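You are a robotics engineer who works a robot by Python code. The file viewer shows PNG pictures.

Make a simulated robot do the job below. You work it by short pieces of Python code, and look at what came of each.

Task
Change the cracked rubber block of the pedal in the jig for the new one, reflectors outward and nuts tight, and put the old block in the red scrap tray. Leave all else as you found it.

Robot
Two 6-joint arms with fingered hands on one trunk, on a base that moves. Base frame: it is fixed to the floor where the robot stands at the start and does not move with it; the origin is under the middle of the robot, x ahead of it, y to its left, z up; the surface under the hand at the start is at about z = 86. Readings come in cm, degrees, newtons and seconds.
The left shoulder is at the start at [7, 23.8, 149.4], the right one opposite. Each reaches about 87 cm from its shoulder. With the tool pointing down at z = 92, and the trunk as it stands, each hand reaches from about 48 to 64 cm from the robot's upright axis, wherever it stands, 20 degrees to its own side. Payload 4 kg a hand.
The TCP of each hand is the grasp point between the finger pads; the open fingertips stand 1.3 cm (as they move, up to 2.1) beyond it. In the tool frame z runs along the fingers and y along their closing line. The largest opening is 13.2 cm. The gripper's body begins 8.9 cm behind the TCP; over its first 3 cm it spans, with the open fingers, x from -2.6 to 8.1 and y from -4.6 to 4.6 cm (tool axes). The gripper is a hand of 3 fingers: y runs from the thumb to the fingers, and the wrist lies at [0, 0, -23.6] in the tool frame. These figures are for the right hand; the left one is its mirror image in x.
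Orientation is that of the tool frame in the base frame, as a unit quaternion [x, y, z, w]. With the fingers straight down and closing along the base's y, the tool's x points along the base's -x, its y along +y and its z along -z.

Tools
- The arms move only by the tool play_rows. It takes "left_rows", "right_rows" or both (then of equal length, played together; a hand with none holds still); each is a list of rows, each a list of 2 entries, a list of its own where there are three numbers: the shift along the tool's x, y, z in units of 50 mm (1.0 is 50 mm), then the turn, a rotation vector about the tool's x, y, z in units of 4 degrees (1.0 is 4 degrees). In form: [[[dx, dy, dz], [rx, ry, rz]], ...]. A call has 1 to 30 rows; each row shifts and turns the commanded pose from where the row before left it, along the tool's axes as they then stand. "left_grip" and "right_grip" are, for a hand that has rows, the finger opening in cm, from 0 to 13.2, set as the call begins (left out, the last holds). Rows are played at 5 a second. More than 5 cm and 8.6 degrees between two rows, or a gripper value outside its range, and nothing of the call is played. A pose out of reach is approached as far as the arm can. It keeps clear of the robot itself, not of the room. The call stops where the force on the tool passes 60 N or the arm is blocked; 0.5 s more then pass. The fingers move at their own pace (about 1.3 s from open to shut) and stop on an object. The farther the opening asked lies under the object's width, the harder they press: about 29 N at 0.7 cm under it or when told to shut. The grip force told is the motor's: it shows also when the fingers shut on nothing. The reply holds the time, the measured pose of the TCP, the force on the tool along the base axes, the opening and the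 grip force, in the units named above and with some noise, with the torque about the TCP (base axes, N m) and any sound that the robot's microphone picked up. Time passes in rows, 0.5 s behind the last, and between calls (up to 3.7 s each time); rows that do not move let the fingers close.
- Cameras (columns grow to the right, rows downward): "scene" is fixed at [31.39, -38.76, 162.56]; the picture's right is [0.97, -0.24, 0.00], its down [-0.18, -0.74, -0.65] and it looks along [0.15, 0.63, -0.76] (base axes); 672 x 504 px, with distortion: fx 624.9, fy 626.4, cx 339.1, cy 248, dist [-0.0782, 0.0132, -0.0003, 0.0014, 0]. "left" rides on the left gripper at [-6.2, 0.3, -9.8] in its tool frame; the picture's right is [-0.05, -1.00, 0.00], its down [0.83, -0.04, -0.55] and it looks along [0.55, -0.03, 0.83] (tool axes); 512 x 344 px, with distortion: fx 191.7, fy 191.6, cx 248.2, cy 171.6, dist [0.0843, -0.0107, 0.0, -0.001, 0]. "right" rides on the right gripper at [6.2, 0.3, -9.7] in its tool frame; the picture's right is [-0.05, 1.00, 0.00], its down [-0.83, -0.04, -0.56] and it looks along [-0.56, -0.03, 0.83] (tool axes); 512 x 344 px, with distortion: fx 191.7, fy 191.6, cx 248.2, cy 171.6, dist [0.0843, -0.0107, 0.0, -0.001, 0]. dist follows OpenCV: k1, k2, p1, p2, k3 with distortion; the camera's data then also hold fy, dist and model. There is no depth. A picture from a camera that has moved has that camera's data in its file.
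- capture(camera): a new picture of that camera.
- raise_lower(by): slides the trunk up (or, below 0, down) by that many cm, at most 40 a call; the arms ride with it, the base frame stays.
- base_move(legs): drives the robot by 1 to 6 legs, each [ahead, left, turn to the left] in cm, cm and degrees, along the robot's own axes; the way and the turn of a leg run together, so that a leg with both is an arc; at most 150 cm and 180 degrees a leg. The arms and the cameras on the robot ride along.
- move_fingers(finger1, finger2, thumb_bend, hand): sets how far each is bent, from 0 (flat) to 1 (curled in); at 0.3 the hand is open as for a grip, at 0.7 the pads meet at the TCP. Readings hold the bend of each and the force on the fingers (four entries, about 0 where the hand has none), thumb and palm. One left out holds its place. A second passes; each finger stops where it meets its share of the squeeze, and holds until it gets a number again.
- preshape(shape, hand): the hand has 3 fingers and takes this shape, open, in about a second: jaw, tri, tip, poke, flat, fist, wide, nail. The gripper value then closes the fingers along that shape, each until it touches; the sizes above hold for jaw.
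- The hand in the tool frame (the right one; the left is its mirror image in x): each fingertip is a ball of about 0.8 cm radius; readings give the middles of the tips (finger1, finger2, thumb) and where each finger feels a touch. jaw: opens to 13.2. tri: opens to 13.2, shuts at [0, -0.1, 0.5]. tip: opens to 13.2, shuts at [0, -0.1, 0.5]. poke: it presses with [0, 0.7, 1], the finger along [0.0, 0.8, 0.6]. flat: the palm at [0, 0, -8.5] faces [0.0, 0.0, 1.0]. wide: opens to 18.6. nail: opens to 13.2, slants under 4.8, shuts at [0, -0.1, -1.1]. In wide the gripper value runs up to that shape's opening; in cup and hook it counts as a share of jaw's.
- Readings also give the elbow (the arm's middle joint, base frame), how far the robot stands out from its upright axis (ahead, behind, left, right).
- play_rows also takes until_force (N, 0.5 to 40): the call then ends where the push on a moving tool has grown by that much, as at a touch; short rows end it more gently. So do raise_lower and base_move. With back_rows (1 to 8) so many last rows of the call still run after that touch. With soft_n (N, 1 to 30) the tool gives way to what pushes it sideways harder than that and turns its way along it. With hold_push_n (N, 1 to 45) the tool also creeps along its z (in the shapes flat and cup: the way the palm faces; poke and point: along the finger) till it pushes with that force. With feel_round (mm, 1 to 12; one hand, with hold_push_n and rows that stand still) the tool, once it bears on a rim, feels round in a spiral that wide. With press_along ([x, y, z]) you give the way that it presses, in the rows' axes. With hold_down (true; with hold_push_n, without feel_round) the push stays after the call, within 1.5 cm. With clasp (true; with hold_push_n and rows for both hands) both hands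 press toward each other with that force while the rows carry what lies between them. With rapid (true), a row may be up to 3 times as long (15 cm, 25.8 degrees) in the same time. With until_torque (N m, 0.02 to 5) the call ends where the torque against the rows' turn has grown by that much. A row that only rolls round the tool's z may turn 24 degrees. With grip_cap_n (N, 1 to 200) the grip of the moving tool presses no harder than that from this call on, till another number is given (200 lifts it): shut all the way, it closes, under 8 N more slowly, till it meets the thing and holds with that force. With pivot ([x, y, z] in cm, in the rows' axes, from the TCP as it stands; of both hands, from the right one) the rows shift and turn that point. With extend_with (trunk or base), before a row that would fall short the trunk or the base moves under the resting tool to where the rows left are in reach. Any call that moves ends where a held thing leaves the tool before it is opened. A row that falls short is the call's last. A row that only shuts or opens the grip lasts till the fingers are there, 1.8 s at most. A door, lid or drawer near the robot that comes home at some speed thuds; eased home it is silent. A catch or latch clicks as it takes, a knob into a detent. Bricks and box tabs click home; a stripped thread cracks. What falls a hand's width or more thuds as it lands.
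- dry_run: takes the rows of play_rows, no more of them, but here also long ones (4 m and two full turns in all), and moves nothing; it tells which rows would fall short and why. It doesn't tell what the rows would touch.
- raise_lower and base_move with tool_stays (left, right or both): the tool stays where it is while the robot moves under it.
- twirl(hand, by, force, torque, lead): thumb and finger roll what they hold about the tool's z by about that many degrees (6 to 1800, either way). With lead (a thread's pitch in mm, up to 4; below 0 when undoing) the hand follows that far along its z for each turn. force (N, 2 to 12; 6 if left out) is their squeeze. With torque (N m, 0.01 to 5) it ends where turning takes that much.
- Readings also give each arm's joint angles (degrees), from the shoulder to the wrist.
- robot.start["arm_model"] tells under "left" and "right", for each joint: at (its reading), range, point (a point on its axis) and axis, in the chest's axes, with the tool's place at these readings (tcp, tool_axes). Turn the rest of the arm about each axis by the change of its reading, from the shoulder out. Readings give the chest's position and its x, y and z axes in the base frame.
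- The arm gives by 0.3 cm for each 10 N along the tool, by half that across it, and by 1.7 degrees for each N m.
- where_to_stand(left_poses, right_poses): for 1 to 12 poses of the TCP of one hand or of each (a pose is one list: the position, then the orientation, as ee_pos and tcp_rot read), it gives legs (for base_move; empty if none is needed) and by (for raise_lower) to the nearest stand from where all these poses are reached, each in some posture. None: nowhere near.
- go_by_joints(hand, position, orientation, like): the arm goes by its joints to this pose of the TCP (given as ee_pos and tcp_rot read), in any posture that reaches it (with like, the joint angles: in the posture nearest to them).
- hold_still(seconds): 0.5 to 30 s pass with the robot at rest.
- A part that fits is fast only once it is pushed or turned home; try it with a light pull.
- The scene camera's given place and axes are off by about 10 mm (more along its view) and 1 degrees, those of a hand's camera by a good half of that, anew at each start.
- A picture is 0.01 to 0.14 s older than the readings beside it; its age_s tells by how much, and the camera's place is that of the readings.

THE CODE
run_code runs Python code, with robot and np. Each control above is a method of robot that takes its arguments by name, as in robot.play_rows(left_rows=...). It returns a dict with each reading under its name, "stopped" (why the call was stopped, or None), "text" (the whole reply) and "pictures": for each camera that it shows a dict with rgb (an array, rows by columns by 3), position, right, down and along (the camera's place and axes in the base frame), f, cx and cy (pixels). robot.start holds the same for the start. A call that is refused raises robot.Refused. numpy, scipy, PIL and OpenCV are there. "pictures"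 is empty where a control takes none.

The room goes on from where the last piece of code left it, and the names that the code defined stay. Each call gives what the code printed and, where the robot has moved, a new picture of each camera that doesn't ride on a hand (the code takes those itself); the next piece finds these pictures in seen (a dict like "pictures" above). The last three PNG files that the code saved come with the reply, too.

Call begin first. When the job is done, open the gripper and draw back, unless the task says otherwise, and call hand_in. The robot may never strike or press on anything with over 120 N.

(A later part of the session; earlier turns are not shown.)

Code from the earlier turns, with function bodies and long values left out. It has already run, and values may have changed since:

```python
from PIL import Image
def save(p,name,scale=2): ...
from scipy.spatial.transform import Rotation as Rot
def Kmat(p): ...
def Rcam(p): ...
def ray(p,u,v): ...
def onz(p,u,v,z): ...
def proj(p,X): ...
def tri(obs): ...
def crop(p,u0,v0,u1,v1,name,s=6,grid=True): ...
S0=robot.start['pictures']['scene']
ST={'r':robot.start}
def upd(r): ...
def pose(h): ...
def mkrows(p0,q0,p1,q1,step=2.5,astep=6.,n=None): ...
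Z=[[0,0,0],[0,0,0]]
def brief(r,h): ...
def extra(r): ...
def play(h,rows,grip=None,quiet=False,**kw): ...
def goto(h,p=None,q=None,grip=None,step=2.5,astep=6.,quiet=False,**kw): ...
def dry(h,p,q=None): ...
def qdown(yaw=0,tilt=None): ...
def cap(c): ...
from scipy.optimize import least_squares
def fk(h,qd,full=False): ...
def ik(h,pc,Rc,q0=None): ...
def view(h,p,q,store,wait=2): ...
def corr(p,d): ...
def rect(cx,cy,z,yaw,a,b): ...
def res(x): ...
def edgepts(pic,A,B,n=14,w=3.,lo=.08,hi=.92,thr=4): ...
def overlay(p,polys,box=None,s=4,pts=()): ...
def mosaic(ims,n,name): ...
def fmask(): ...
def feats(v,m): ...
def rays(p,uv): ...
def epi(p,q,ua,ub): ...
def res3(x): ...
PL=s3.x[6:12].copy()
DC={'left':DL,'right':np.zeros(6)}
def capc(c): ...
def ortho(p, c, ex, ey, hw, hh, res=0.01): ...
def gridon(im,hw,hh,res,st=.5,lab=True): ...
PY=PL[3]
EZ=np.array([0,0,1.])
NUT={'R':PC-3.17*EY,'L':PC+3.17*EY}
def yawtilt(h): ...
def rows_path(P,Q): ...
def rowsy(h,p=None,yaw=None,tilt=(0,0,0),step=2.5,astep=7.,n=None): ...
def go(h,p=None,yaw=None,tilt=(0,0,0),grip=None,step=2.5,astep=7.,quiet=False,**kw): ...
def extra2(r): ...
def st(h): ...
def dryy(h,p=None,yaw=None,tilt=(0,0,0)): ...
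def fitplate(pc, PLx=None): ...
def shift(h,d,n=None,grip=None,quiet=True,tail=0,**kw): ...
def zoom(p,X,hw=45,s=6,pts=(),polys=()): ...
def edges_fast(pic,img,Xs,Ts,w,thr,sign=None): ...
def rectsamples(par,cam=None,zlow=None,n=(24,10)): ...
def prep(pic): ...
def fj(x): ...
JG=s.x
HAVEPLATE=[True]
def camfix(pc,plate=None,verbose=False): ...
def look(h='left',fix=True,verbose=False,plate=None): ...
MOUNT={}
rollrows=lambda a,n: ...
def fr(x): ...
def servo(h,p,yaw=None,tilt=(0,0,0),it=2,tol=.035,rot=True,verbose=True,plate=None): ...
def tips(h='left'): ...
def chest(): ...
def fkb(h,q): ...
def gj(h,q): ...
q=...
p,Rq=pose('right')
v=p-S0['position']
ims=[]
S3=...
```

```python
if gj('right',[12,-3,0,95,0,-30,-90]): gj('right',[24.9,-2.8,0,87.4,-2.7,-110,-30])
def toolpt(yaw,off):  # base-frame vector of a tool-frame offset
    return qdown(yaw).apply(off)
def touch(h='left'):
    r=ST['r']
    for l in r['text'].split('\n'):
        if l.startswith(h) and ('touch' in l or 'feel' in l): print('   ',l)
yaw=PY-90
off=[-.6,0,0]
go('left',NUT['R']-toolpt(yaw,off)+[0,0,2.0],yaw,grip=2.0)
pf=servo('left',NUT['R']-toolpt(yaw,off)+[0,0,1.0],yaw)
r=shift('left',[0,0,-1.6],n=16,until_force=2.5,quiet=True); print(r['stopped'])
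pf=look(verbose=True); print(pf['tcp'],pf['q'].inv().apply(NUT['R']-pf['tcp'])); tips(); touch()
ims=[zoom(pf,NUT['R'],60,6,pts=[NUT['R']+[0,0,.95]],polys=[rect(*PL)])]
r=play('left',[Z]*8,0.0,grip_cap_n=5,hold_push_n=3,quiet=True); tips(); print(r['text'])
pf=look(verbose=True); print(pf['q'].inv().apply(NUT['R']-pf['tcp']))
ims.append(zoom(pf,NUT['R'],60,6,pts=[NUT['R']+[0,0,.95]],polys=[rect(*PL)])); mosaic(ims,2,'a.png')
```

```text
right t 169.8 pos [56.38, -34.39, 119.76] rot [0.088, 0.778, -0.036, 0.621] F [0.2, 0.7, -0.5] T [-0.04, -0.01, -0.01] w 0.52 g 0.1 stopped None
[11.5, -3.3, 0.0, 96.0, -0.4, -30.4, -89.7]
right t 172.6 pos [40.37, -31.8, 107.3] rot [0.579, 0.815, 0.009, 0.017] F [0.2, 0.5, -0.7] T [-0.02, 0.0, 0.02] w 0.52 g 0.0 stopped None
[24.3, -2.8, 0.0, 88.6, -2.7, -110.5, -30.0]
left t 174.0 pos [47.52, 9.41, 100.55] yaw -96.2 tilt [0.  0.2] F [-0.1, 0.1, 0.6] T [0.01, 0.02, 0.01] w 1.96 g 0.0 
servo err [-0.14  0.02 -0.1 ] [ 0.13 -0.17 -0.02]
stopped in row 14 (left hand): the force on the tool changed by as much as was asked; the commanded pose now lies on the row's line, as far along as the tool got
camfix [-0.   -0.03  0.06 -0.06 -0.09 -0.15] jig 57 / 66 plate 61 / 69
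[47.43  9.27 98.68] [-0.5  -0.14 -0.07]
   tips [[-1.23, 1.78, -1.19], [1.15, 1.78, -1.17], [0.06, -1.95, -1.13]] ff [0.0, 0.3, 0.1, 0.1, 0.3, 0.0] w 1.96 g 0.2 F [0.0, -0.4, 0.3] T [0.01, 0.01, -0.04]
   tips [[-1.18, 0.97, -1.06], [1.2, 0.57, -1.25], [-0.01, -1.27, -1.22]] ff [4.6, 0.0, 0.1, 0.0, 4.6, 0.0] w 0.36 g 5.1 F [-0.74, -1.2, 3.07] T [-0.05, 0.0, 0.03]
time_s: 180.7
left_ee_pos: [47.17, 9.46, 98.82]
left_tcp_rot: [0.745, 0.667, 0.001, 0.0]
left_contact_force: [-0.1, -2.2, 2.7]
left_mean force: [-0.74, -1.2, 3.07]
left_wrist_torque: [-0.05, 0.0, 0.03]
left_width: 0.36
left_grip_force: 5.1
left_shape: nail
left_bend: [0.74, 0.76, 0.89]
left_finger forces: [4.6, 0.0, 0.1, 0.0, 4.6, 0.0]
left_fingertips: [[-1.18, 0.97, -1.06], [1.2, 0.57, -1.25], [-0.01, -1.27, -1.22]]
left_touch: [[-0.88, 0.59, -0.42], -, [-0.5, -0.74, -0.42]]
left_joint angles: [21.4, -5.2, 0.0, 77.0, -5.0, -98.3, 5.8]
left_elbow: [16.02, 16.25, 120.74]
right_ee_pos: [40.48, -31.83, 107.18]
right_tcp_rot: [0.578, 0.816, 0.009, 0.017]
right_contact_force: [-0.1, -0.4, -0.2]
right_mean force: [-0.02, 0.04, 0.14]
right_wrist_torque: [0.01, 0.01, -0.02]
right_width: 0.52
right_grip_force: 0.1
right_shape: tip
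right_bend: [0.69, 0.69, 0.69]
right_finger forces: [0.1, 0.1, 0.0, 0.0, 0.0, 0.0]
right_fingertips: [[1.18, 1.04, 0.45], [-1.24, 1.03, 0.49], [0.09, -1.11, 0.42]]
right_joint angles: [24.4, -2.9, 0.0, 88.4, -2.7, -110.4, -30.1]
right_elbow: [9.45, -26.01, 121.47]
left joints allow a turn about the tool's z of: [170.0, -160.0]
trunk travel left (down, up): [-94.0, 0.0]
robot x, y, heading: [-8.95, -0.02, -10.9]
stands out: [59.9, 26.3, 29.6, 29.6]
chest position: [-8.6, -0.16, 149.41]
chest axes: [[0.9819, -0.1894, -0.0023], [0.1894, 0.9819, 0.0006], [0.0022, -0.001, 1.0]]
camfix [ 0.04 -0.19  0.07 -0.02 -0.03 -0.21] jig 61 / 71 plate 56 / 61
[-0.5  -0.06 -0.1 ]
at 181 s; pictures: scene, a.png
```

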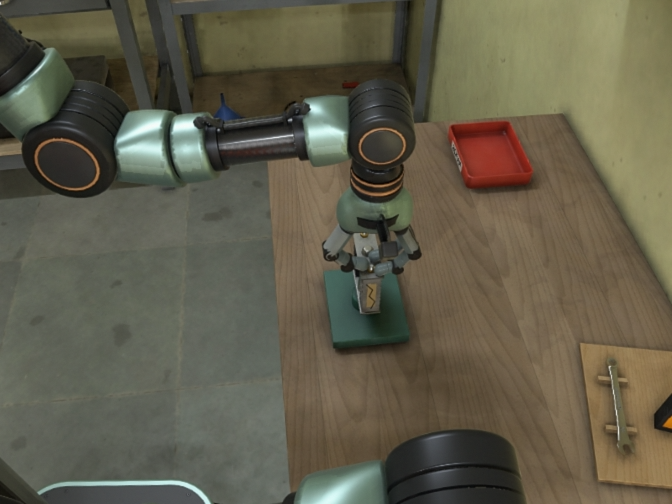

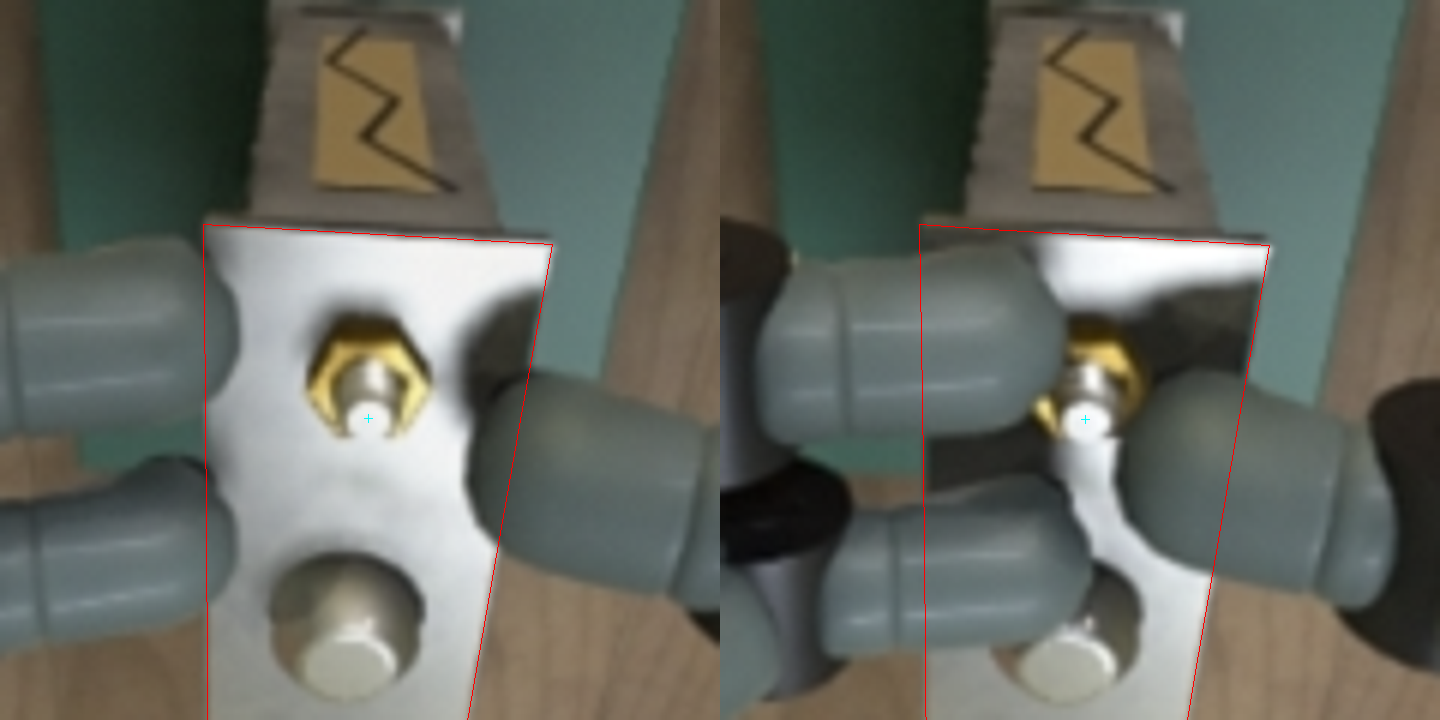

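```python
play('left',[Z]*4,2.0,quiet=True,grip_cap_n=200)
shift('left',[0,0,3.0])
def rel(p,z=None):  # chest-relative xy -> base frame
    x,y,hd=ST['r']['robot x, y, heading']; c,s=np.cos(np.radians(hd)),np.sin(np.radians(hd))
    return np.array([x+c*p[0]-s*p[1],y+s*p[0]+c*p[1],p[2]])
def hd(): return ST['r']['robot x, y, heading'][2]
go('left',rel([56,25,109]),hd()-90)
r=upd(robot.preshape(shape='jaw',hand='right')); play('right',[Z]*2,13.2,quiet=True)
go('right',rel([56,-25,109]),hd())
def drive(x,y,h,**kw):
    x0,y0,h0=ST['r']['robot x, y, heading']; c,s=np.cos(np.radians(h0)),np.sin(np.radians(h0))
    legs=[]; dx,dy=x-x0,y-y0
    if np.hypot(dx,dy)>.3: legs.append([float(c*dx+s*dy),float(-s*dx+c*dy),0.])
    if abs(h-h0)>.3: legs.append([0.,0.,float(h-h0)])
    r=upd(robot.base_move(legs=legs,**kw)); print('base',r['robot x, y, heading'],r['stopped'],r['stands out']); extra2(r); return r
drive(-9,22,12)
st('right'); st('left')
p=cap('right'); save(p,'a.png')
```

```text
left t 185.8 pos [50.86, 14.04, 108.91] yaw -100.9 tilt [ 0.2 -0. ] F [0.1, -0.1, 0.5] T [0.02, -0.03, 0.0] w 2.02 g 0.0 
right t 189.5 pos [41.29, -35.25, 108.98] yaw -10.8 tilt [0. 0.] F [0.7, 0.9, -0.4] T [-0.01, -0.01, 0.0] w 13.11 g 0.0 
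base [-8.9, 22.03, 11.6] None [62.9, 25.7, 29.6, 33.8]
right t 192.6 pos [51.11, 9.0, 109.08] yaw 11.9 tilt [0.1 0. ] F [0.6, -0.3, 0.2] T [0.01, -0.01, 0.04] w 13.11 g 0.1 
left t 192.6 pos [40.7, 58.0, 108.72] yaw -78.0 tilt [0.2 0. ] F [-0.4, 0.8, 0.0] T [-0.01, -0.03, 0.0] w 2.02 g 0.1
at 193 s; pictures: scene, a.png
```

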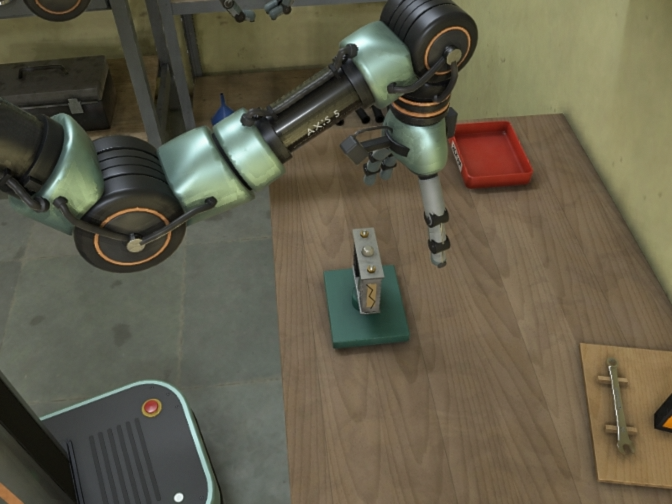

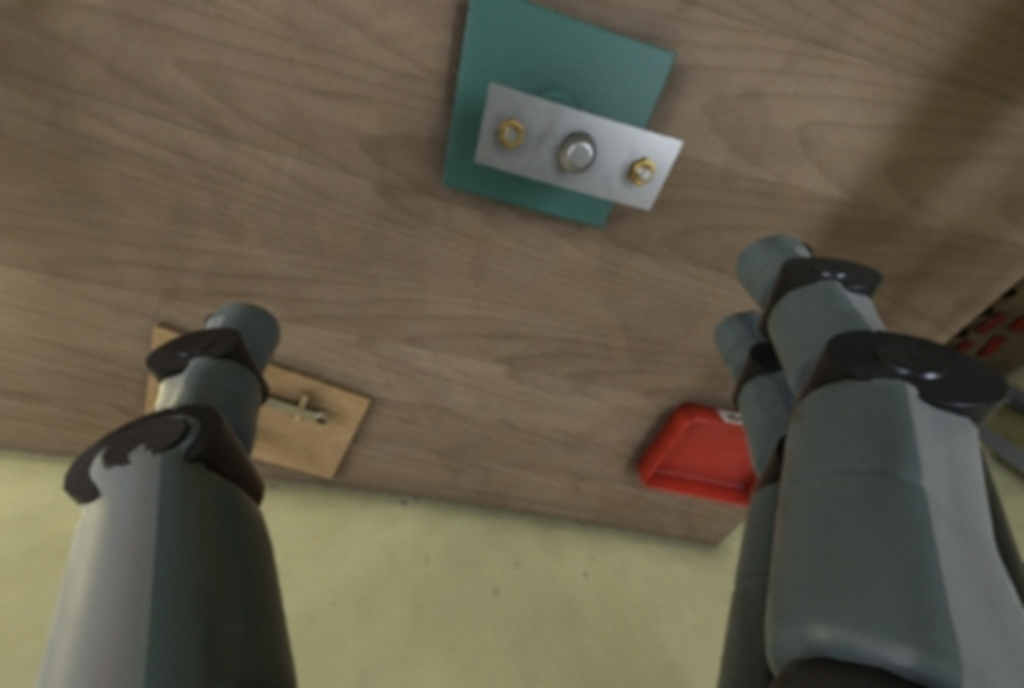

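```python
def camfix(pc,plate=None,verbose=False,sched=((5,0,1.),(3,3.5,.6),(2,2,.3)),pri=(.25,.45),ret=False):
    plate=HAVEPLATE[0] if plate is None else plate
    im,ch=prep(pc); d=np.zeros(6)
    XJ,TJ=rectsamples(JG,pc['position'],86.1,(30,26)); XP,TP=rectsamples(PL,n=(30,12))
    for wj,wp,fs in sched:
        q=corr(pc,d); ok,uv,nr=edges_fast(q,ch,XJ,TJ,wj,3); Xs=XJ[ok];U=uv[ok];Nr=nr[ok];nj=ok.sum()
        if plate and wp:
            ok,uv,nr=edges_fast(q,im,XP,TP,wp,4); Xs=np.vstack([Xs,XP[ok]]);U=np.vstack([U,uv[ok]]);Nr=np.vstack([Nr,nr[ok]])
        def f(x):
            e=((proj(corr(pc,x),Xs)-U)*Nr).sum(1); e=np.sign(e)*fs*np.sqrt(np.log1p((e/fs)**2))
            return np.r_[e,x[:3]/pri[0],x[3:]/pri[1]]
        s=least_squares(f,d); d=s.x
    e=np.abs(((proj(corr(pc,d),Xs)-U)*Nr).sum(1))<.6
    if verbose: print('camfix',d,'jig',int(e[:nj].sum()),'/',nj,'plate',int(e[nj:].sum()),'/',len(e)-nj)
    return (corr(pc,d),d) if ret else corr(pc,d)
go('right',[47.5,11,103.5],70)
RAW=[];DS=[]
for a in [0]+[26]*11:
    play('right',rollrows(a,4)+[Z],quiet=True)
    p=cap('right'); p['pose']=pose('right'); RAW.append(p)
    pf,d=camfix(p,verbose=True,sched=((12,0,3.),(8,8,2.),(4,4,.8),(2,2,.3)),pri=(1.5,2),ret=True); DS.append(d)
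DS=np.array(DS); print(np.median(DS,0),DS.std(0)); st('right')
```

```text
right t 194.7 pos [47.46, 10.88, 103.62] yaw 70.3 tilt [-0.1  0.1] F [0.6, -0.1, -0.5] T [-0.01, -0.02, -0.01] w 13.11 g 0.0 
camfix [-0.11  0.21  0.43 -0.1  -0.16  0.56] jig 92 / 97 plate 79 / 83
camfix [-0.2   0.25  0.4  -0.28 -0.1   0.58] jig 69 / 74 plate 71 / 79
camfix [-0.03  0.31  0.36 -0.3  -0.41  0.77] jig 67 / 71 plate 69 / 77
camfix [-0.11  0.22  0.47 -0.2  -0.16  0.63] jig 62 / 63 plate 65 / 75
camfix [-0.08  0.28  0.52 -0.22  0.02  0.36] jig 60 / 62 plate 59 / 70
camfix [ 0.21  0.28  0.37 -0.2  -0.19  0.56] jig 90 / 93 plate 81 / 84
camfix [ 0.17  0.08  0.2  -0.86 -0.14  0.52] jig 97 / 97 plate 72 / 76
camfix [ 0.14  0.17  0.29 -0.33  0.04  0.24] jig 90 / 93 plate 82 / 84
camfix [ 0.07  0.06  0.36 -0.5  -0.06  0.55] jig 63 / 65 plate 78 / 80
camfix [-0.02 -0.02  0.37 -0.52 -0.01  0.4 ] jig 61 / 62 plate 82 / 84
camfix [-0.1  -0.01  0.3  -0.36  0.25  0.34] jig 61 / 64 plate 83 / 84
camfix [-0.11 -0.04  0.21 -0.36  0.09  0.54] jig 69 / 72 plate 83 / 84
[-0.06  0.19  0.36 -0.31 -0.08  0.54] [0.13 0.12 0.09 0.19 0.16 0.14]
right t 209.0 pos [47.38, 10.96, 103.34] yaw -216.1 tilt [-0.3 -0.1] F [0.0, -0.4, 0.0] T [0.01, -0.02, 0.01] w 13.11 g 0.2
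at 209 s; pictures: scene
```

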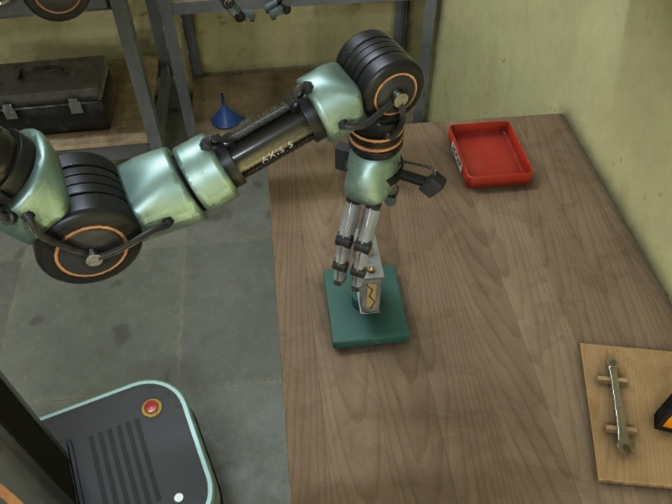

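```python
FX=[corr(p,d) for p,d in zip(RAW,DS)]
def fr(x): return np.concatenate([(corr(p,np.r_[x[:3],DS[:,3:].mean(0)])['position']+[x[3],x[4],0]-f['position']) for p,f in zip(RAW,FX)])
s=least_squares(fr,np.zeros(5)); print(s.x,np.std(s.fun))
DC['right']=np.r_[s.x[:3],DS[:,3:].mean(0)]
O=np.array([np.r_[Rcam(corr(p,DC['right'])).T@(p['pose'][0]-corr(p,DC['right'])['position']),Rot.from_matrix(Rcam(corr(p,DC['right'])).T@p['pose'][1].as_matrix()).as_rotvec()] for p in RAW])
tcr=O[:,:3].mean(0); Rtr=Rot.from_rotvec(O[:,3:]).mean().as_matrix()
def fr(x):
    tc=tcr+Rtr@np.r_[x[0],x[1],0]
    return np.concatenate([(p['position']+Rcam(p)@tc)[:2]-x[2:4] for p in FX])
s=least_squares(fr,[0,0,47,11]); print(tcr,s.x,np.round(s.fun,2))
MOUNT['right']=(tcr+Rtr@np.r_[s.x[:2],0],Rtr)
go('right',rel([58,-25,110]),hd()-20,astep=8)
print(onz(S0,162,381,22),onz(seen['scene'],162,381,22),onz(seen['scene'],185,400,22),onz(seen['scene'],215,490,22))
r=robot.where_to_stand(right_poses=[[74,-11,88,*qdown(-12).as_quat()]]); print(r['text'])
```

```text
[-0.04  0.14  0.35  0.17 -0.02] 0.06510508805787212
[ 0.08 -0.38 11.16] [ 0.01 -0.03 47.5  10.9 ] [ 0.05  0.06 -0.05 -0.01 -0.03 -0.02  0.01 -0.01  0.03 -0.06  0.02  0.01  0.    0.12 -0.03 -0.06 -0.04  0.02  0.   -0.01  0.03 -0.01 -0.01 -0.04]
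right t 214.7 pos [52.98, 9.24, 110.16] yaw -8.5 tilt [0.1 0.2] F [-0.8, -0.3, 0.4] T [0.02, -0.01, 0.01] w 13.11 g 0.0 
[ 5.76 45.55 22.  ] [ 5.76 45.55 22.  ] [11.02 38.94 22.  ] [15.65 15.01 22.  ]
legs: [[7.5, -15.0, 0.0], [0.0, 0.0, 30.0]]
by: -30.0
at 215 s; pictures: scene
```

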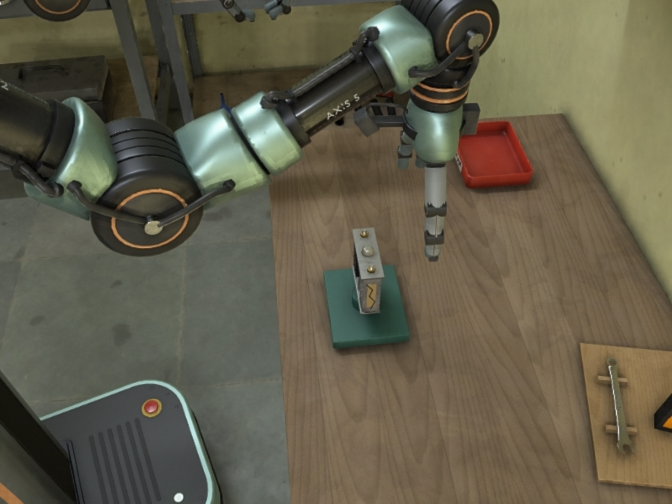

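```python
qL_up=[22,5,0,108,0,-45,90]
print(fkb('left',qL_up)[0]); 
gj('left',[22,3,0,92,0,-85,50]) and gj('left',qL_up)
drive(-3,13,22)
drive(2.5,12,22,until_force=10)
print(ST['r']['left_ee_pos'],ST['r']['left_elbow']); st('right')
p=capc('right'); save(p,'a.png')
```

```text
[ 55.55  62.96 136.92]
left t 217.1 pos [47.63, 61.14, 110.51] rot [0.233, 0.94, 0.132, 0.212] F [-0.3, 0.3, 0.5] T [-0.02, -0.01, -0.02] w 2.02 g 0.1 stopped None
[21.6, 2.9, 0.0, 93.1, -0.1, -85.6, 50.0]
left t 218.8 pos [55.47, 63.01, 137.0] rot [-0.061, 0.735, 0.11, 0.666] F [-0.2, 0.0, 0.3] T [0.0, 0.02, 0.0] w 2.02 g 0.0 stopped None
[21.8, 4.9, 0.0, 108.9, 0.0, -45.6, 89.9]
base [-2.98, 13.03, 22.2] None [71.6, 27.1, 33.7, 33.7]
base [2.25, 11.94, 22.2] None [71.6, 27.0, 33.5, 33.8]
[58.56, 63.7, 137.0] [12.7, 44.7, 120.78]
right t 222.8 pos [65.86, 10.36, 110.06] yaw 1.7 tilt [0.1 0.2] F [0.5, -0.2, -0.2] T [0.04, 0.01, 0.03] w 13.11 g 0.0
at 223 s; pictures: scene, a.png
```

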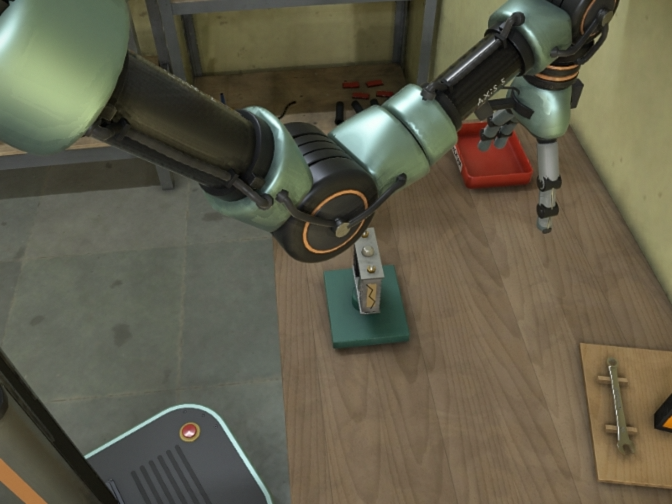

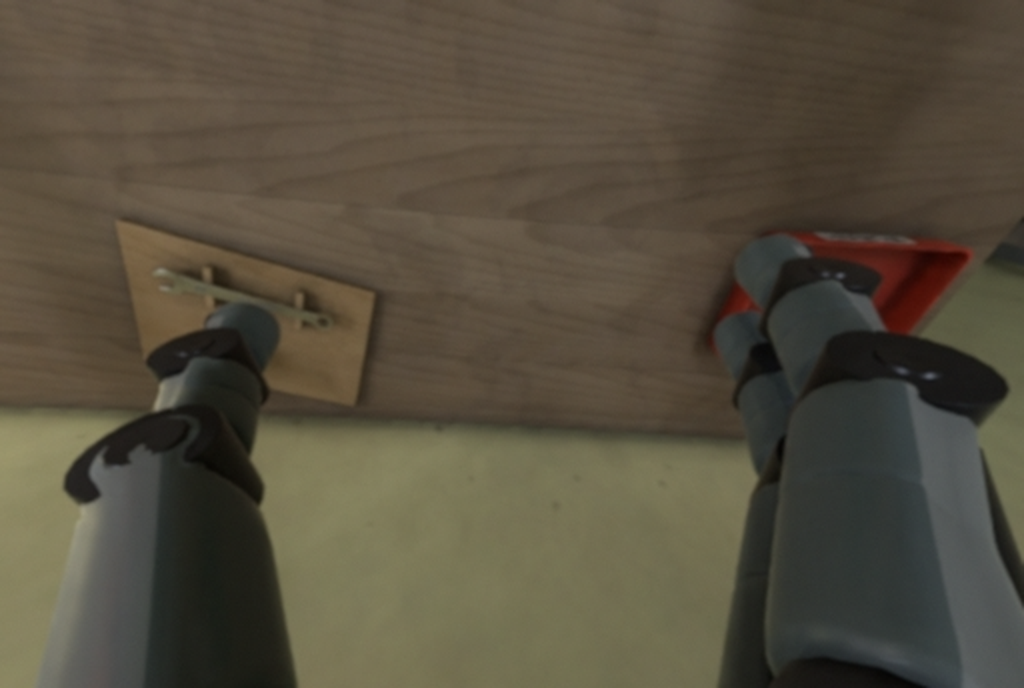

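```python
go('right',[70,-10,110],-15)
r=upd(robot.raise_lower(by=-12)); st('right'); print(r['right_elbow'],r['left_ee_pos'],r['chest position']); extra2(r)
BV=[]
BV.append(look('right',fix=False))
go('right',[75,-11,99],-15)
BV.append(look('right',fix=False))
print(ST['r']['right_joint angles'])
save(BV[0],'a.png');save(BV[1],'b.png')
```

```text
right t 225.2 pos [69.8, -10.04, 110.01] yaw -14.9 tilt [ 0.1 -0.1] F [1.3, 0.5, -0.3] T [-0.01, 0.0, -0.03] w 13.11 g 0.0 
right t 227.2 pos [69.76, -10.05, 98.15] yaw -14.8 tilt [-0.  -0.2] F [-0.6, 0.0, 0.0] T [0.05, -0.02, 0.01] w 13.11 g 0.0 
[39.18, -16.73, 114.97] [58.38, 63.7, 125.13] [2.75, 12.06, 137.51]
right t 228.1 pos [74.9, -10.96, 98.82] yaw -14.9 tilt [0.2 0.4] F [-0.2, -0.4, -0.1] T [-0.01, -0.01, -0.02] w 13.11 g 0.0 
[42.6, 28.7, 0.0, 56.4, 21.5, -102.1, -68.6]
at 228 s; pictures: scene, a.png, b.png
```

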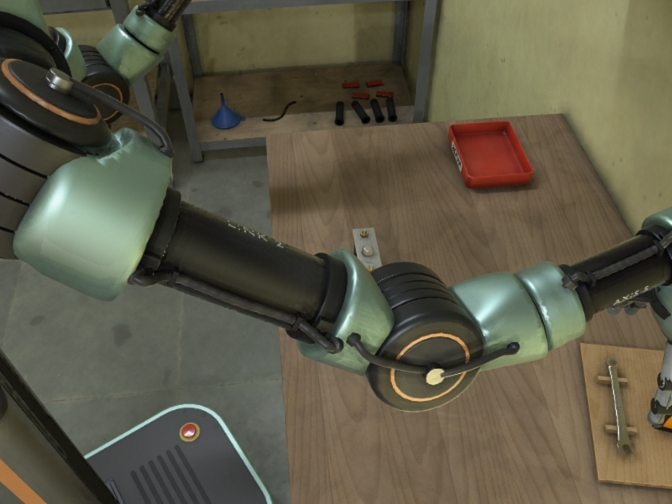

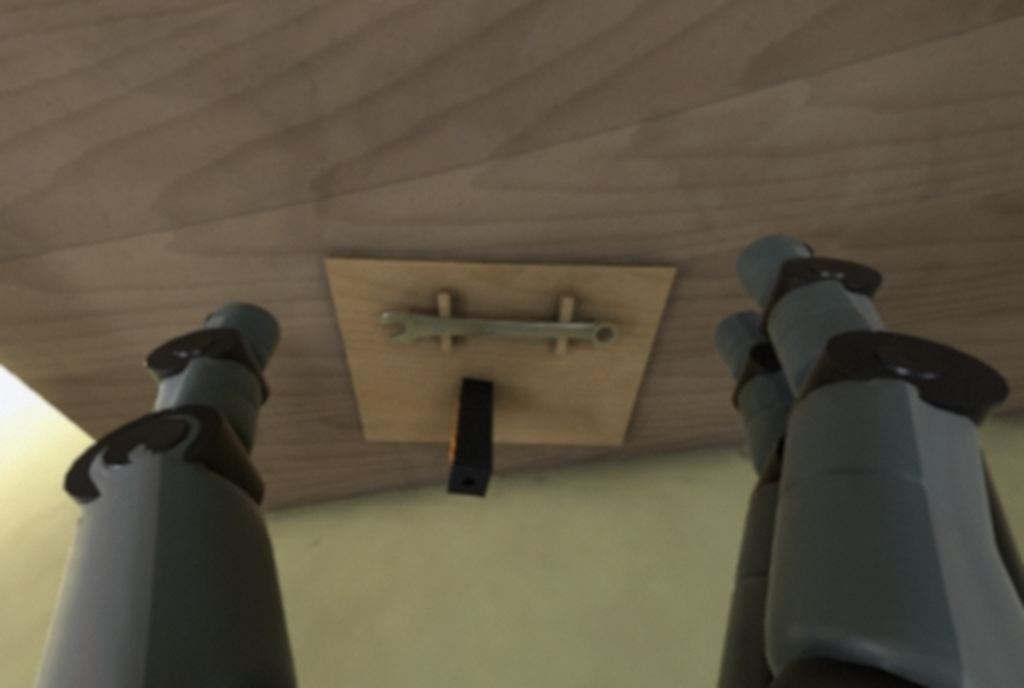

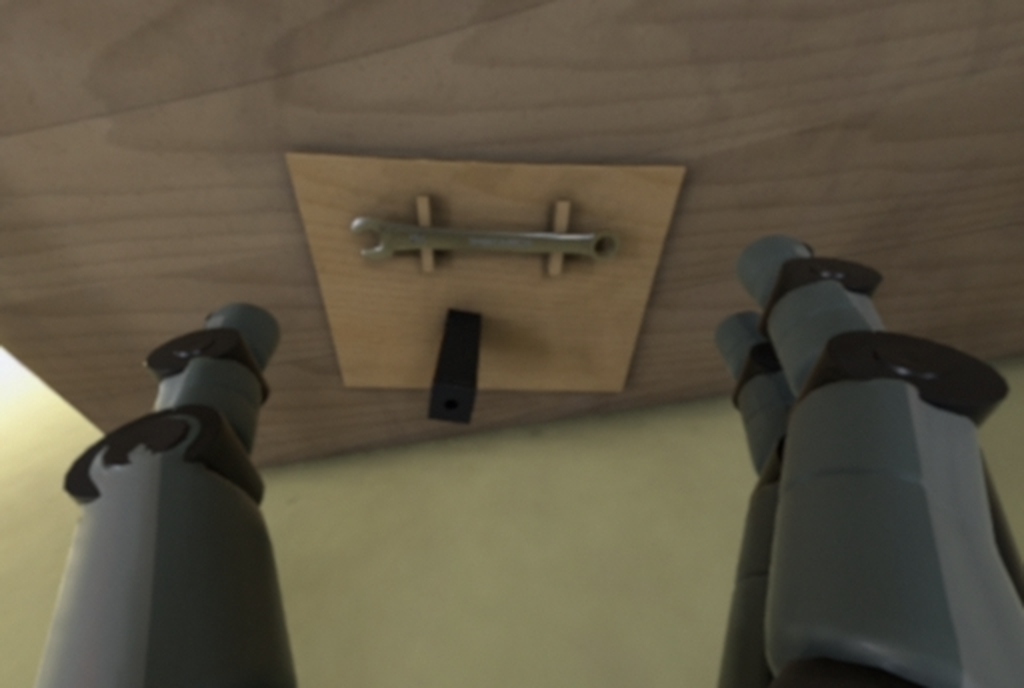

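```python
r=upd(robot.raise_lower(by=-8,tool_stays='right')); st('right'); print(r['right_joint angles'],r['right_elbow'],r['left_ee_pos'],r['chest position']); extra2(r)
for p,yaw in (([75,-11,97],60),([75,-11,97],20),([75,-11,97],-60),([75,-11,97],-105),([75,-11,97],-150),([75,-11,97],-195)):
    go('right',p,yaw,quiet=True); play('right',[Z],quiet=True); BV.append(look('right',fix=False))
mosaic([b['rgb'] for b in BV[2:]],3,'a.png')
c=np.array([75,-11,0]); ex=Rot.from_euler('z',-16,degrees=True).apply([1,0,0]); ey=np.cross(EZ,ex)
ims=[]
for z in (86.6,87.4,88.0,88.6):
    im=np.median([ortho(v,c+[0,0,z],-ey,ex,11,4,.02).astype(float) for v in BV[1:]],0).astype(np.uint8)
    ims.append(gridon(im,11,4,.02,st=1))
mosaic(ims,1,'b.png')
```

```text
right t 229.8 pos [74.92, -11.01, 99.01] yaw -14.9 tilt [0.1 0.1] F [-0.5, 0.7, 0.3] T [-0.01, -0.01, 0.01] w 13.11 g 0.0 
[47.1, 30.6, 0.0, 63.2, 22.3, -113.0, -67.2] [44.67, -14.24, 113.06] [58.47, 63.76, 117.18] [2.82, 12.1, 129.61]
at 244 s; pictures: scene, a.png, b.png
```

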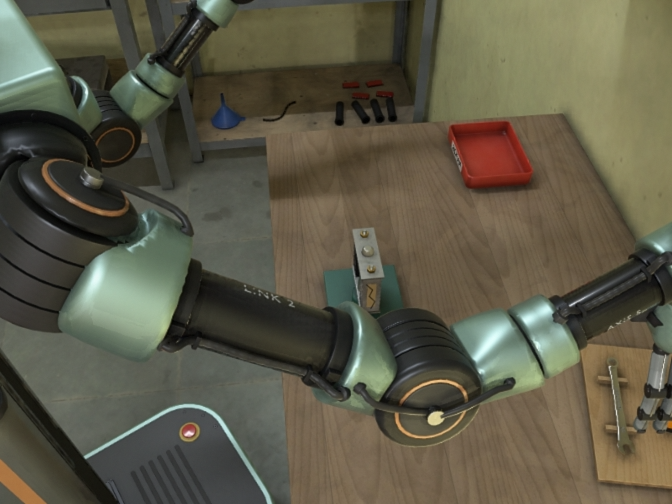

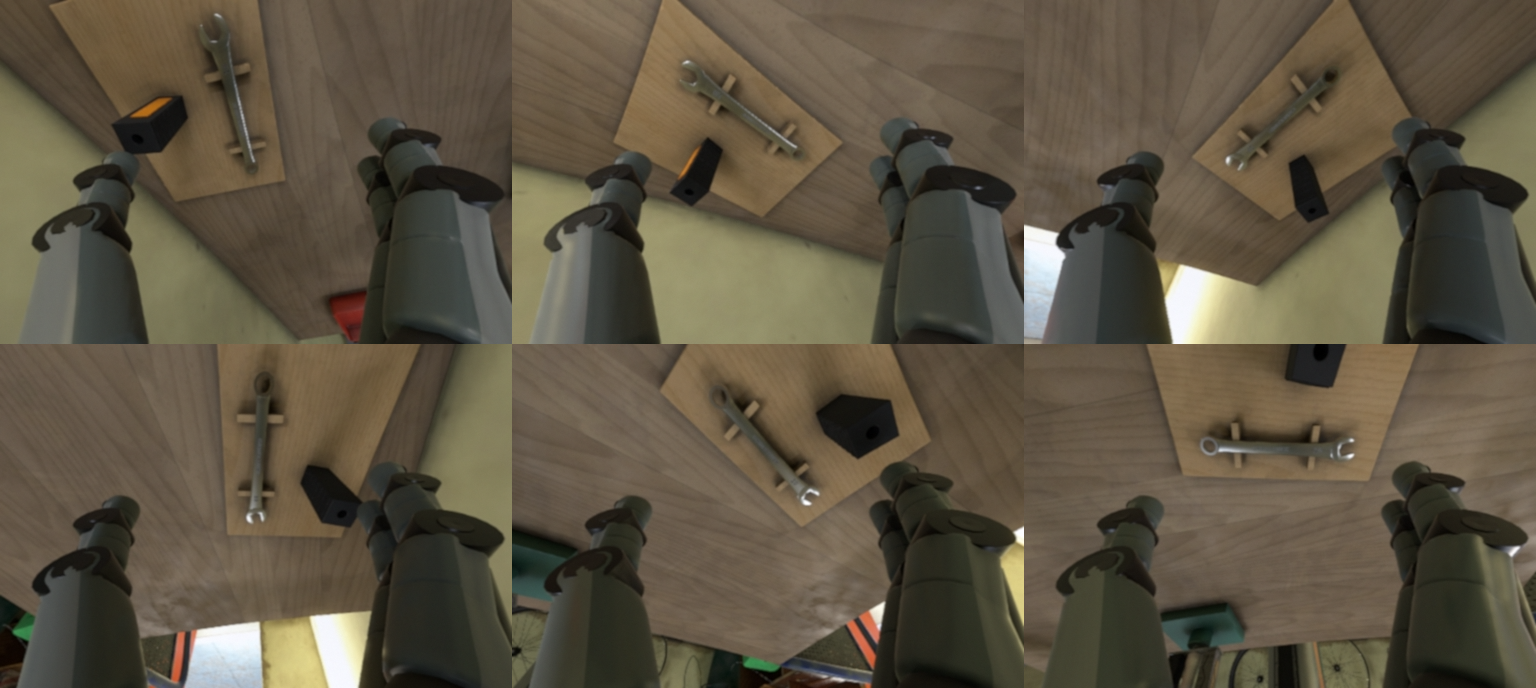

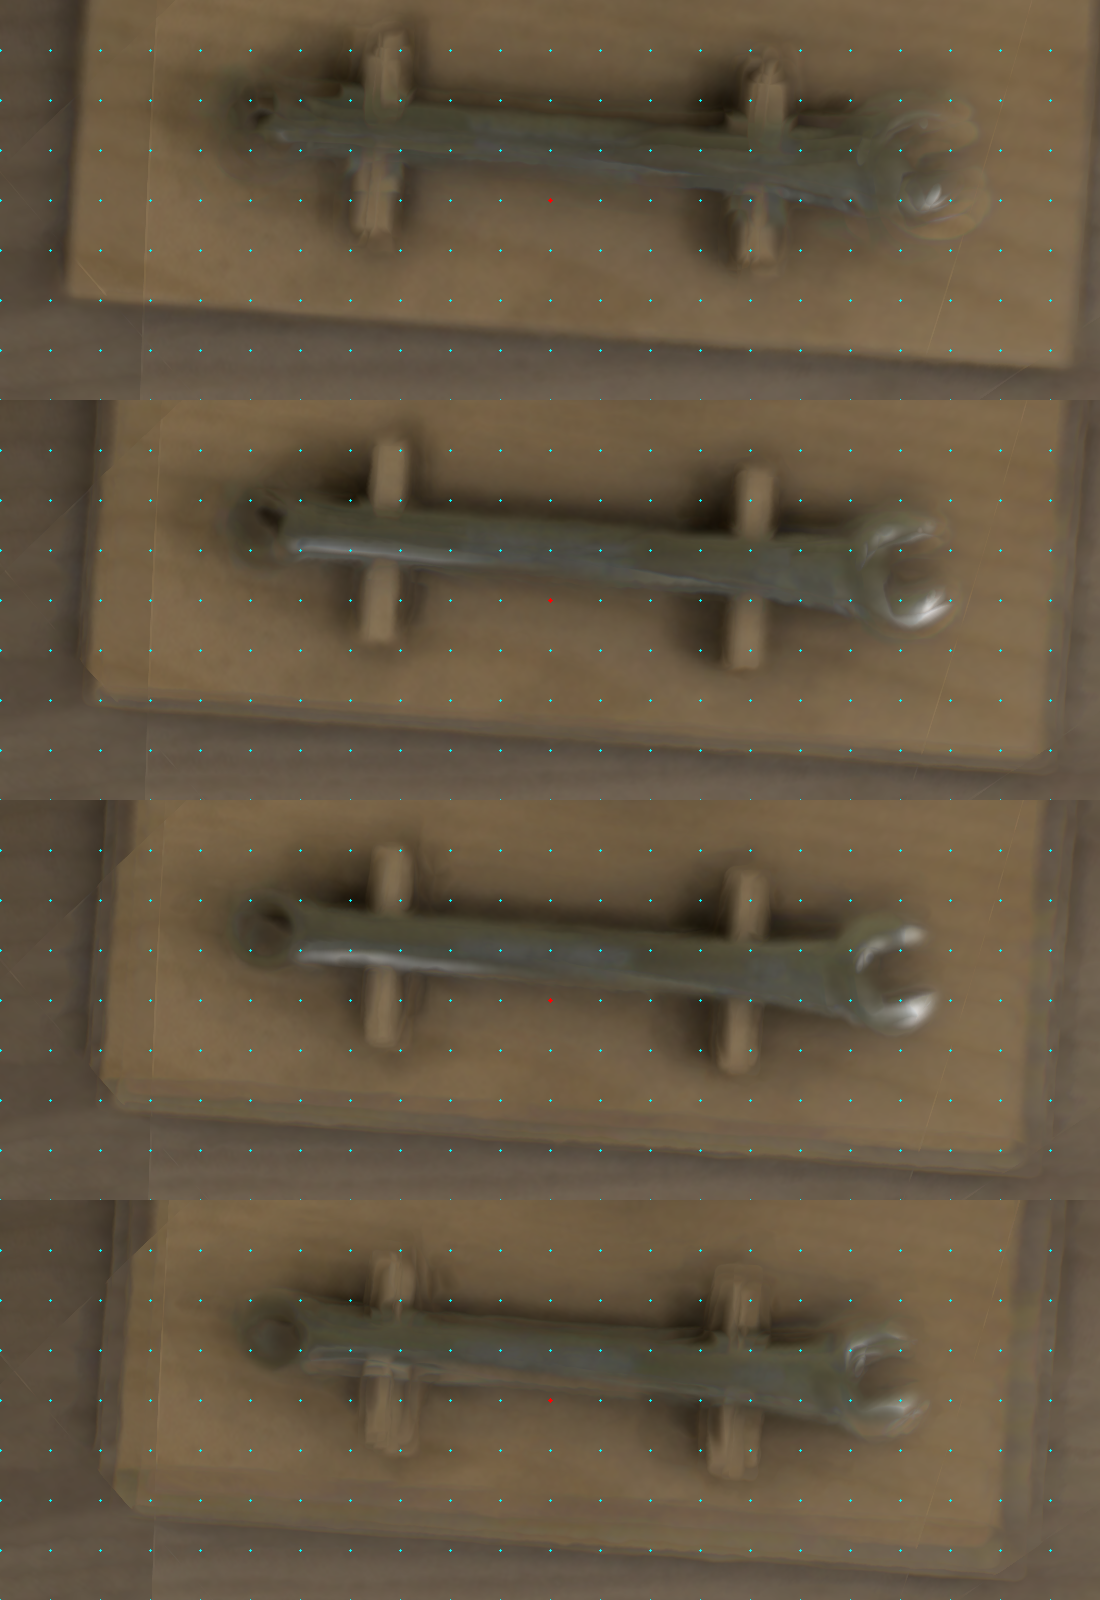

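```python
ex=Rot.from_euler('z',-20.2,degrees=True).apply([1,0,0]); ey=np.cross(EZ,ex)
def bright(im,g=.6): return (255*(im/255.)**g).astype(np.uint8)
X,e=tri([(BV[1],225.5,201.5),(BV[2],138,138),(BV[4],1311-1024,211),(BV[5],342,513-344),(BV[6],871-512,432-344)]); print('hole',X,e)
BLK=X
ims=[gridon(bright(ortho(v,BLK,-ey,ex,2,2,.01)),2,2,.01) for v in (BV[1],BV[2],BV[5],BV[6])]
JAW=c+[0,0,88.0]+Rot.from_euler('z',-16,degrees=True).apply([.55,-7,0]); print(JAW)
ims+=[gridon(ortho(v,JAW,-ey,ex,2,2,.01),2,2,.01) for v in (BV[1],BV[2],BV[3],BV[7])]
mosaic(ims,4,'a.png')
mosaic([gridon(ortho(v,JAW+6*ey,-ey,ex,8,2,.0125),8,2,.0125) for v in (BV[1],BV[2],BV[3],BV[7])],1,'b.png')
d=BLK-JAW; print('block rel jaw: along',d@ey,'across',d@ex)
```

```text
hole [ 80.92 -15.39  94.17] [0.01, 0.03, 0.16, 0.06, 0.11]
[ 73.6  -17.88  88.  ]
block rel jaw: along 4.859450766064363 across 6.008888324877119
at 244 s; pictures: a.png, b.png
```

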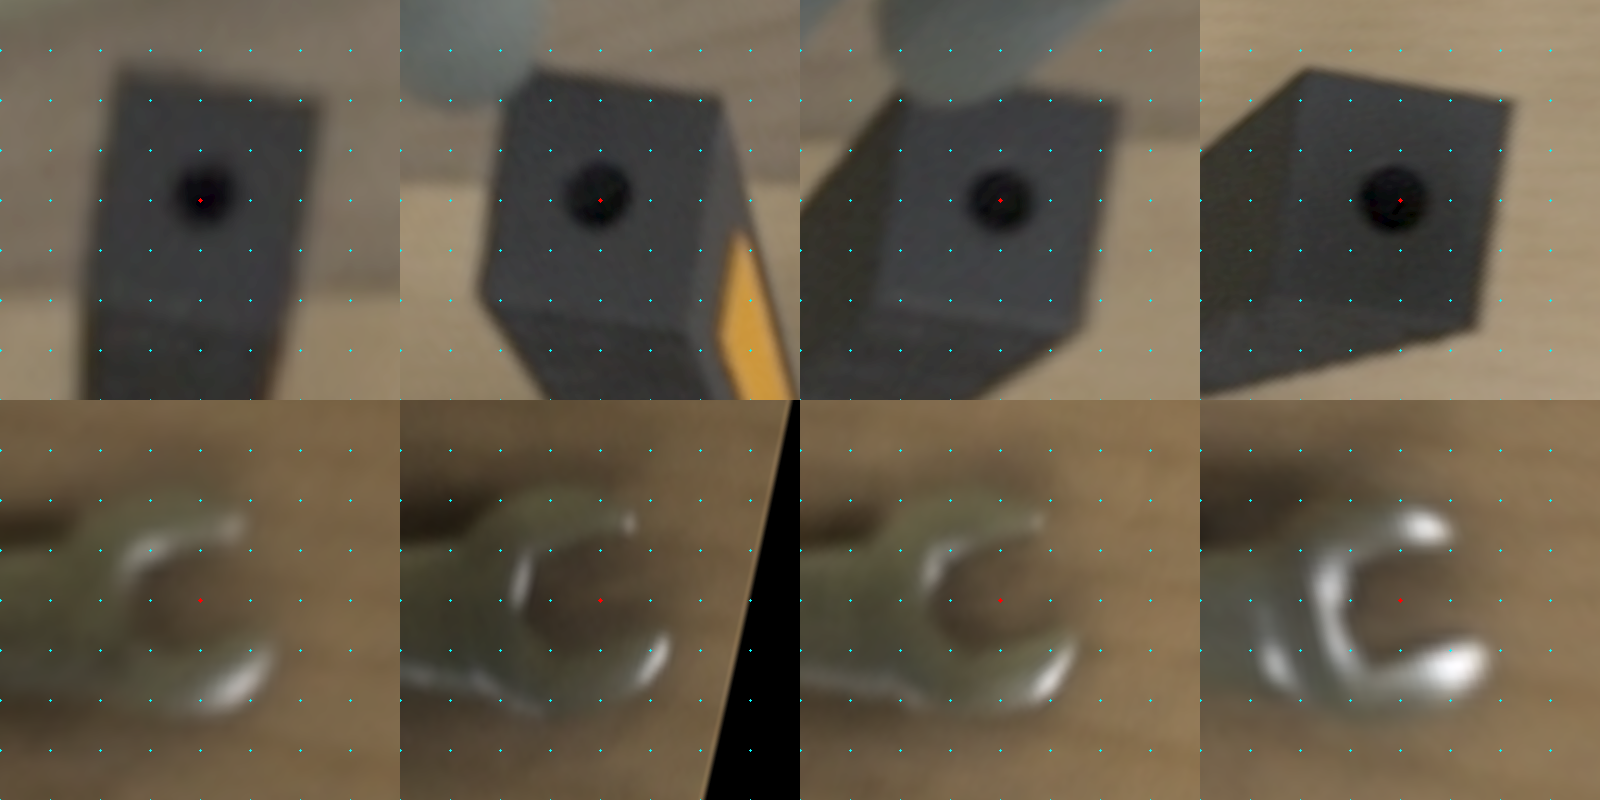

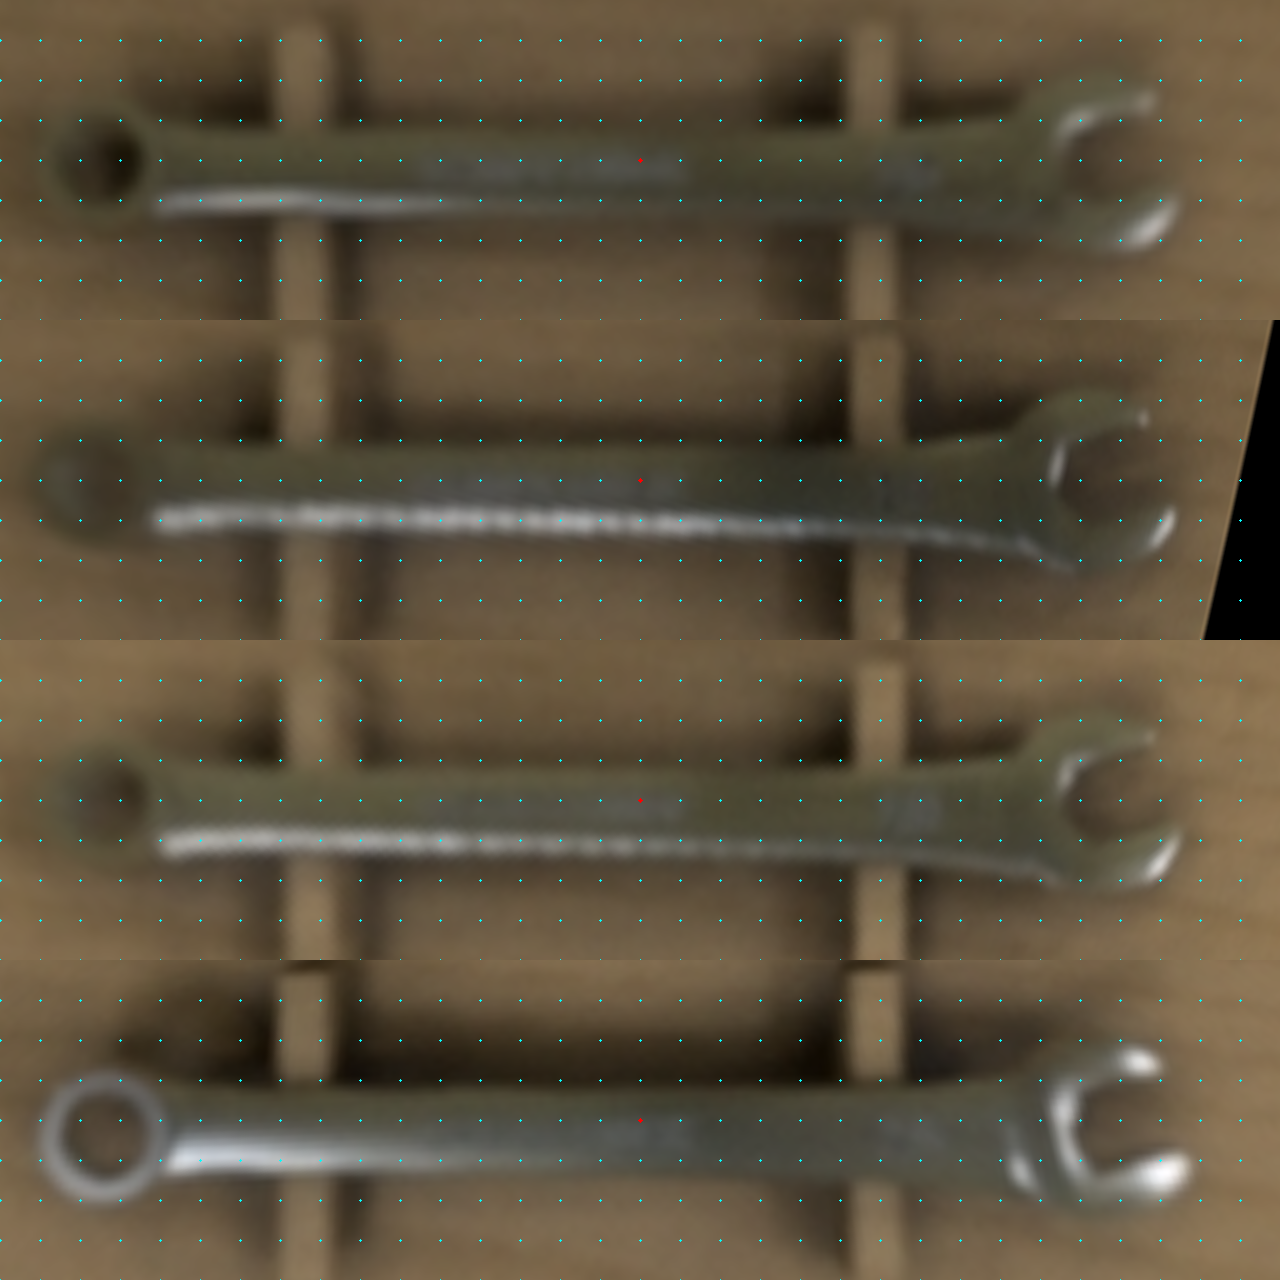

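```python
BY=-28.7
for yaw in (BY-90,):
    dryy('right',[BLK[0],BLK[1],97.5],yaw); dryy('right',[BLK[0],BLK[1],92.5],yaw)
r=robot.where_to_stand(right_poses=[[BLK[0],BLK[1],z,*qdown(BY-90).as_quat()] for z in (92.5,98)]); print(r['text'])
c0,A0=chest()
for x in (77,78,79,80,81):
    q,e=ik('right',A0.T@(np.array([x,-15.4,92.5])-c0),A0.T@qdown(BY-90).as_matrix(),ST['r']['right_joint angles']); print(x,q,e)
S4=cap('scene')
from PIL import ImageDraw
print([onz(S4,u,v,z) for z in (22,30) for u,v in ((272,500),(215,410),(190,404))])
```

```text
every row is in reach
right hand would fall short: row 14, 15 (row 14: the arm is stretched; short by 0.4 cm and 2.0 degrees; the last pose is in reach with the trunk moved by -5.0 cm; with extend_with the robot looks for a place from which the rows are in reach)
legs: [[-7.5, -15.0, 0.0], [0.0, 0.0, 30.0]]
by: -10.0
77 [ 49.87  31.64   0.    44.63  19.92 -98.4   28.75] 3.002641558231745e-14
78 [ 53.96  30.79   0.    38.04  17.56 -95.72  27.03] 7.640712797487493e-14
79 [ 59.24  29.93   0.    29.29  14.73 -91.91  25.12] 2.5724991949554214e-14
80 [ 70.01  28.93   0.    10.76   9.53 -82.97  22.36] 0.0889019476829392
81 [ 70.11  28.82   0.    10.76   9.42 -81.67  22.46] 0.7249679953797665
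[array([27.79,  9.9 , 22.  ]), array([17.98, 34.58, 22.  ]), array([12.14, 37.58, 22.  ]), array([28.  ,  7.13, 30.  ]), array([18.75, 30.41, 30.  ]), array([13.24, 33.23, 30.  ])]
at 244 s; pictures: scene
```

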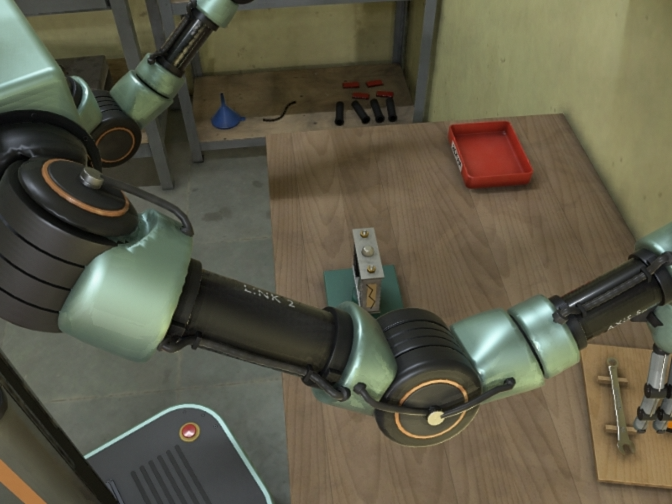

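```python
print('shelf legs',onz(S0,197,161,0),onz(S0,167,189,0))
go('right',[75,-11,98],BY-90)
r=upd(robot.base_move(legs=[[0,0,13]],tool_stays='right')); print(r['robot x, y, heading'],r['stopped']); extra2(r); st('right')
dryy('right',[BLK[0],BLK[1],92.5],BY-90)
go('right',[BLK[0],BLK[1],97.5],BY-90,grip=5.0)
play('right',[Z]*2,quiet=True)
pb=look('right',fix=False); print(pb['tcp'],ST['r']['right_joint angles'])
def intool(p,c,hw,hh,res=.01,st_=.5,g=.6,ax='xy'):
    q=p['q']; X=p['tcp']+q.apply(c)
    exx,eyy=(q.apply([1,0,0]),q.apply([0,-1,0])) if ax=='xy' else (q.apply([0,1,0]),q.apply([0,0,-1]))
    return gridon(bright(ortho(p,X,exx,eyy,hw,hh,res),g),hw,hh,res,st_)
Image.fromarray(intool(pb,[0,0,pb['tcp'][2]-94.17],3,3,.008)).save('a.png')
```

```text
shelf legs [ 20.6 152.5   0. ] [  8.18 139.49   0.  ]
right t 246.8 pos [75.1, -11.0, 97.91] yaw -118.6 tilt [-0.2 -0.3] F [0.7, -1.2, 0.8] T [-0.01, 0.03, 0.01] w 13.11 g 0.1 
[2.0, 12.24, 35.0] None
right t 249.1 pos [75.1, -10.99, 97.94] yaw -118.7 tilt [-0.4  0. ] F [0.0, -1.1, -0.1] T [-0.01, 0.0, -0.02] w 13.11 g 0.0 
every row is in reach
right t 250.2 pos [80.91, -15.51, 97.6] yaw -118.7 tilt [-0.1 -0.1] F [-0.2, 0.7, 0.5] T [-0.01, -0.01, -0.01] w 8.5 g 0.1 
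[ 80.81 -15.4   97.62] [42.7, 52.2, 0.0, 48.3, 36.4, -101.8, 31.4]
at 252 s; pictures: scene, a.png
```

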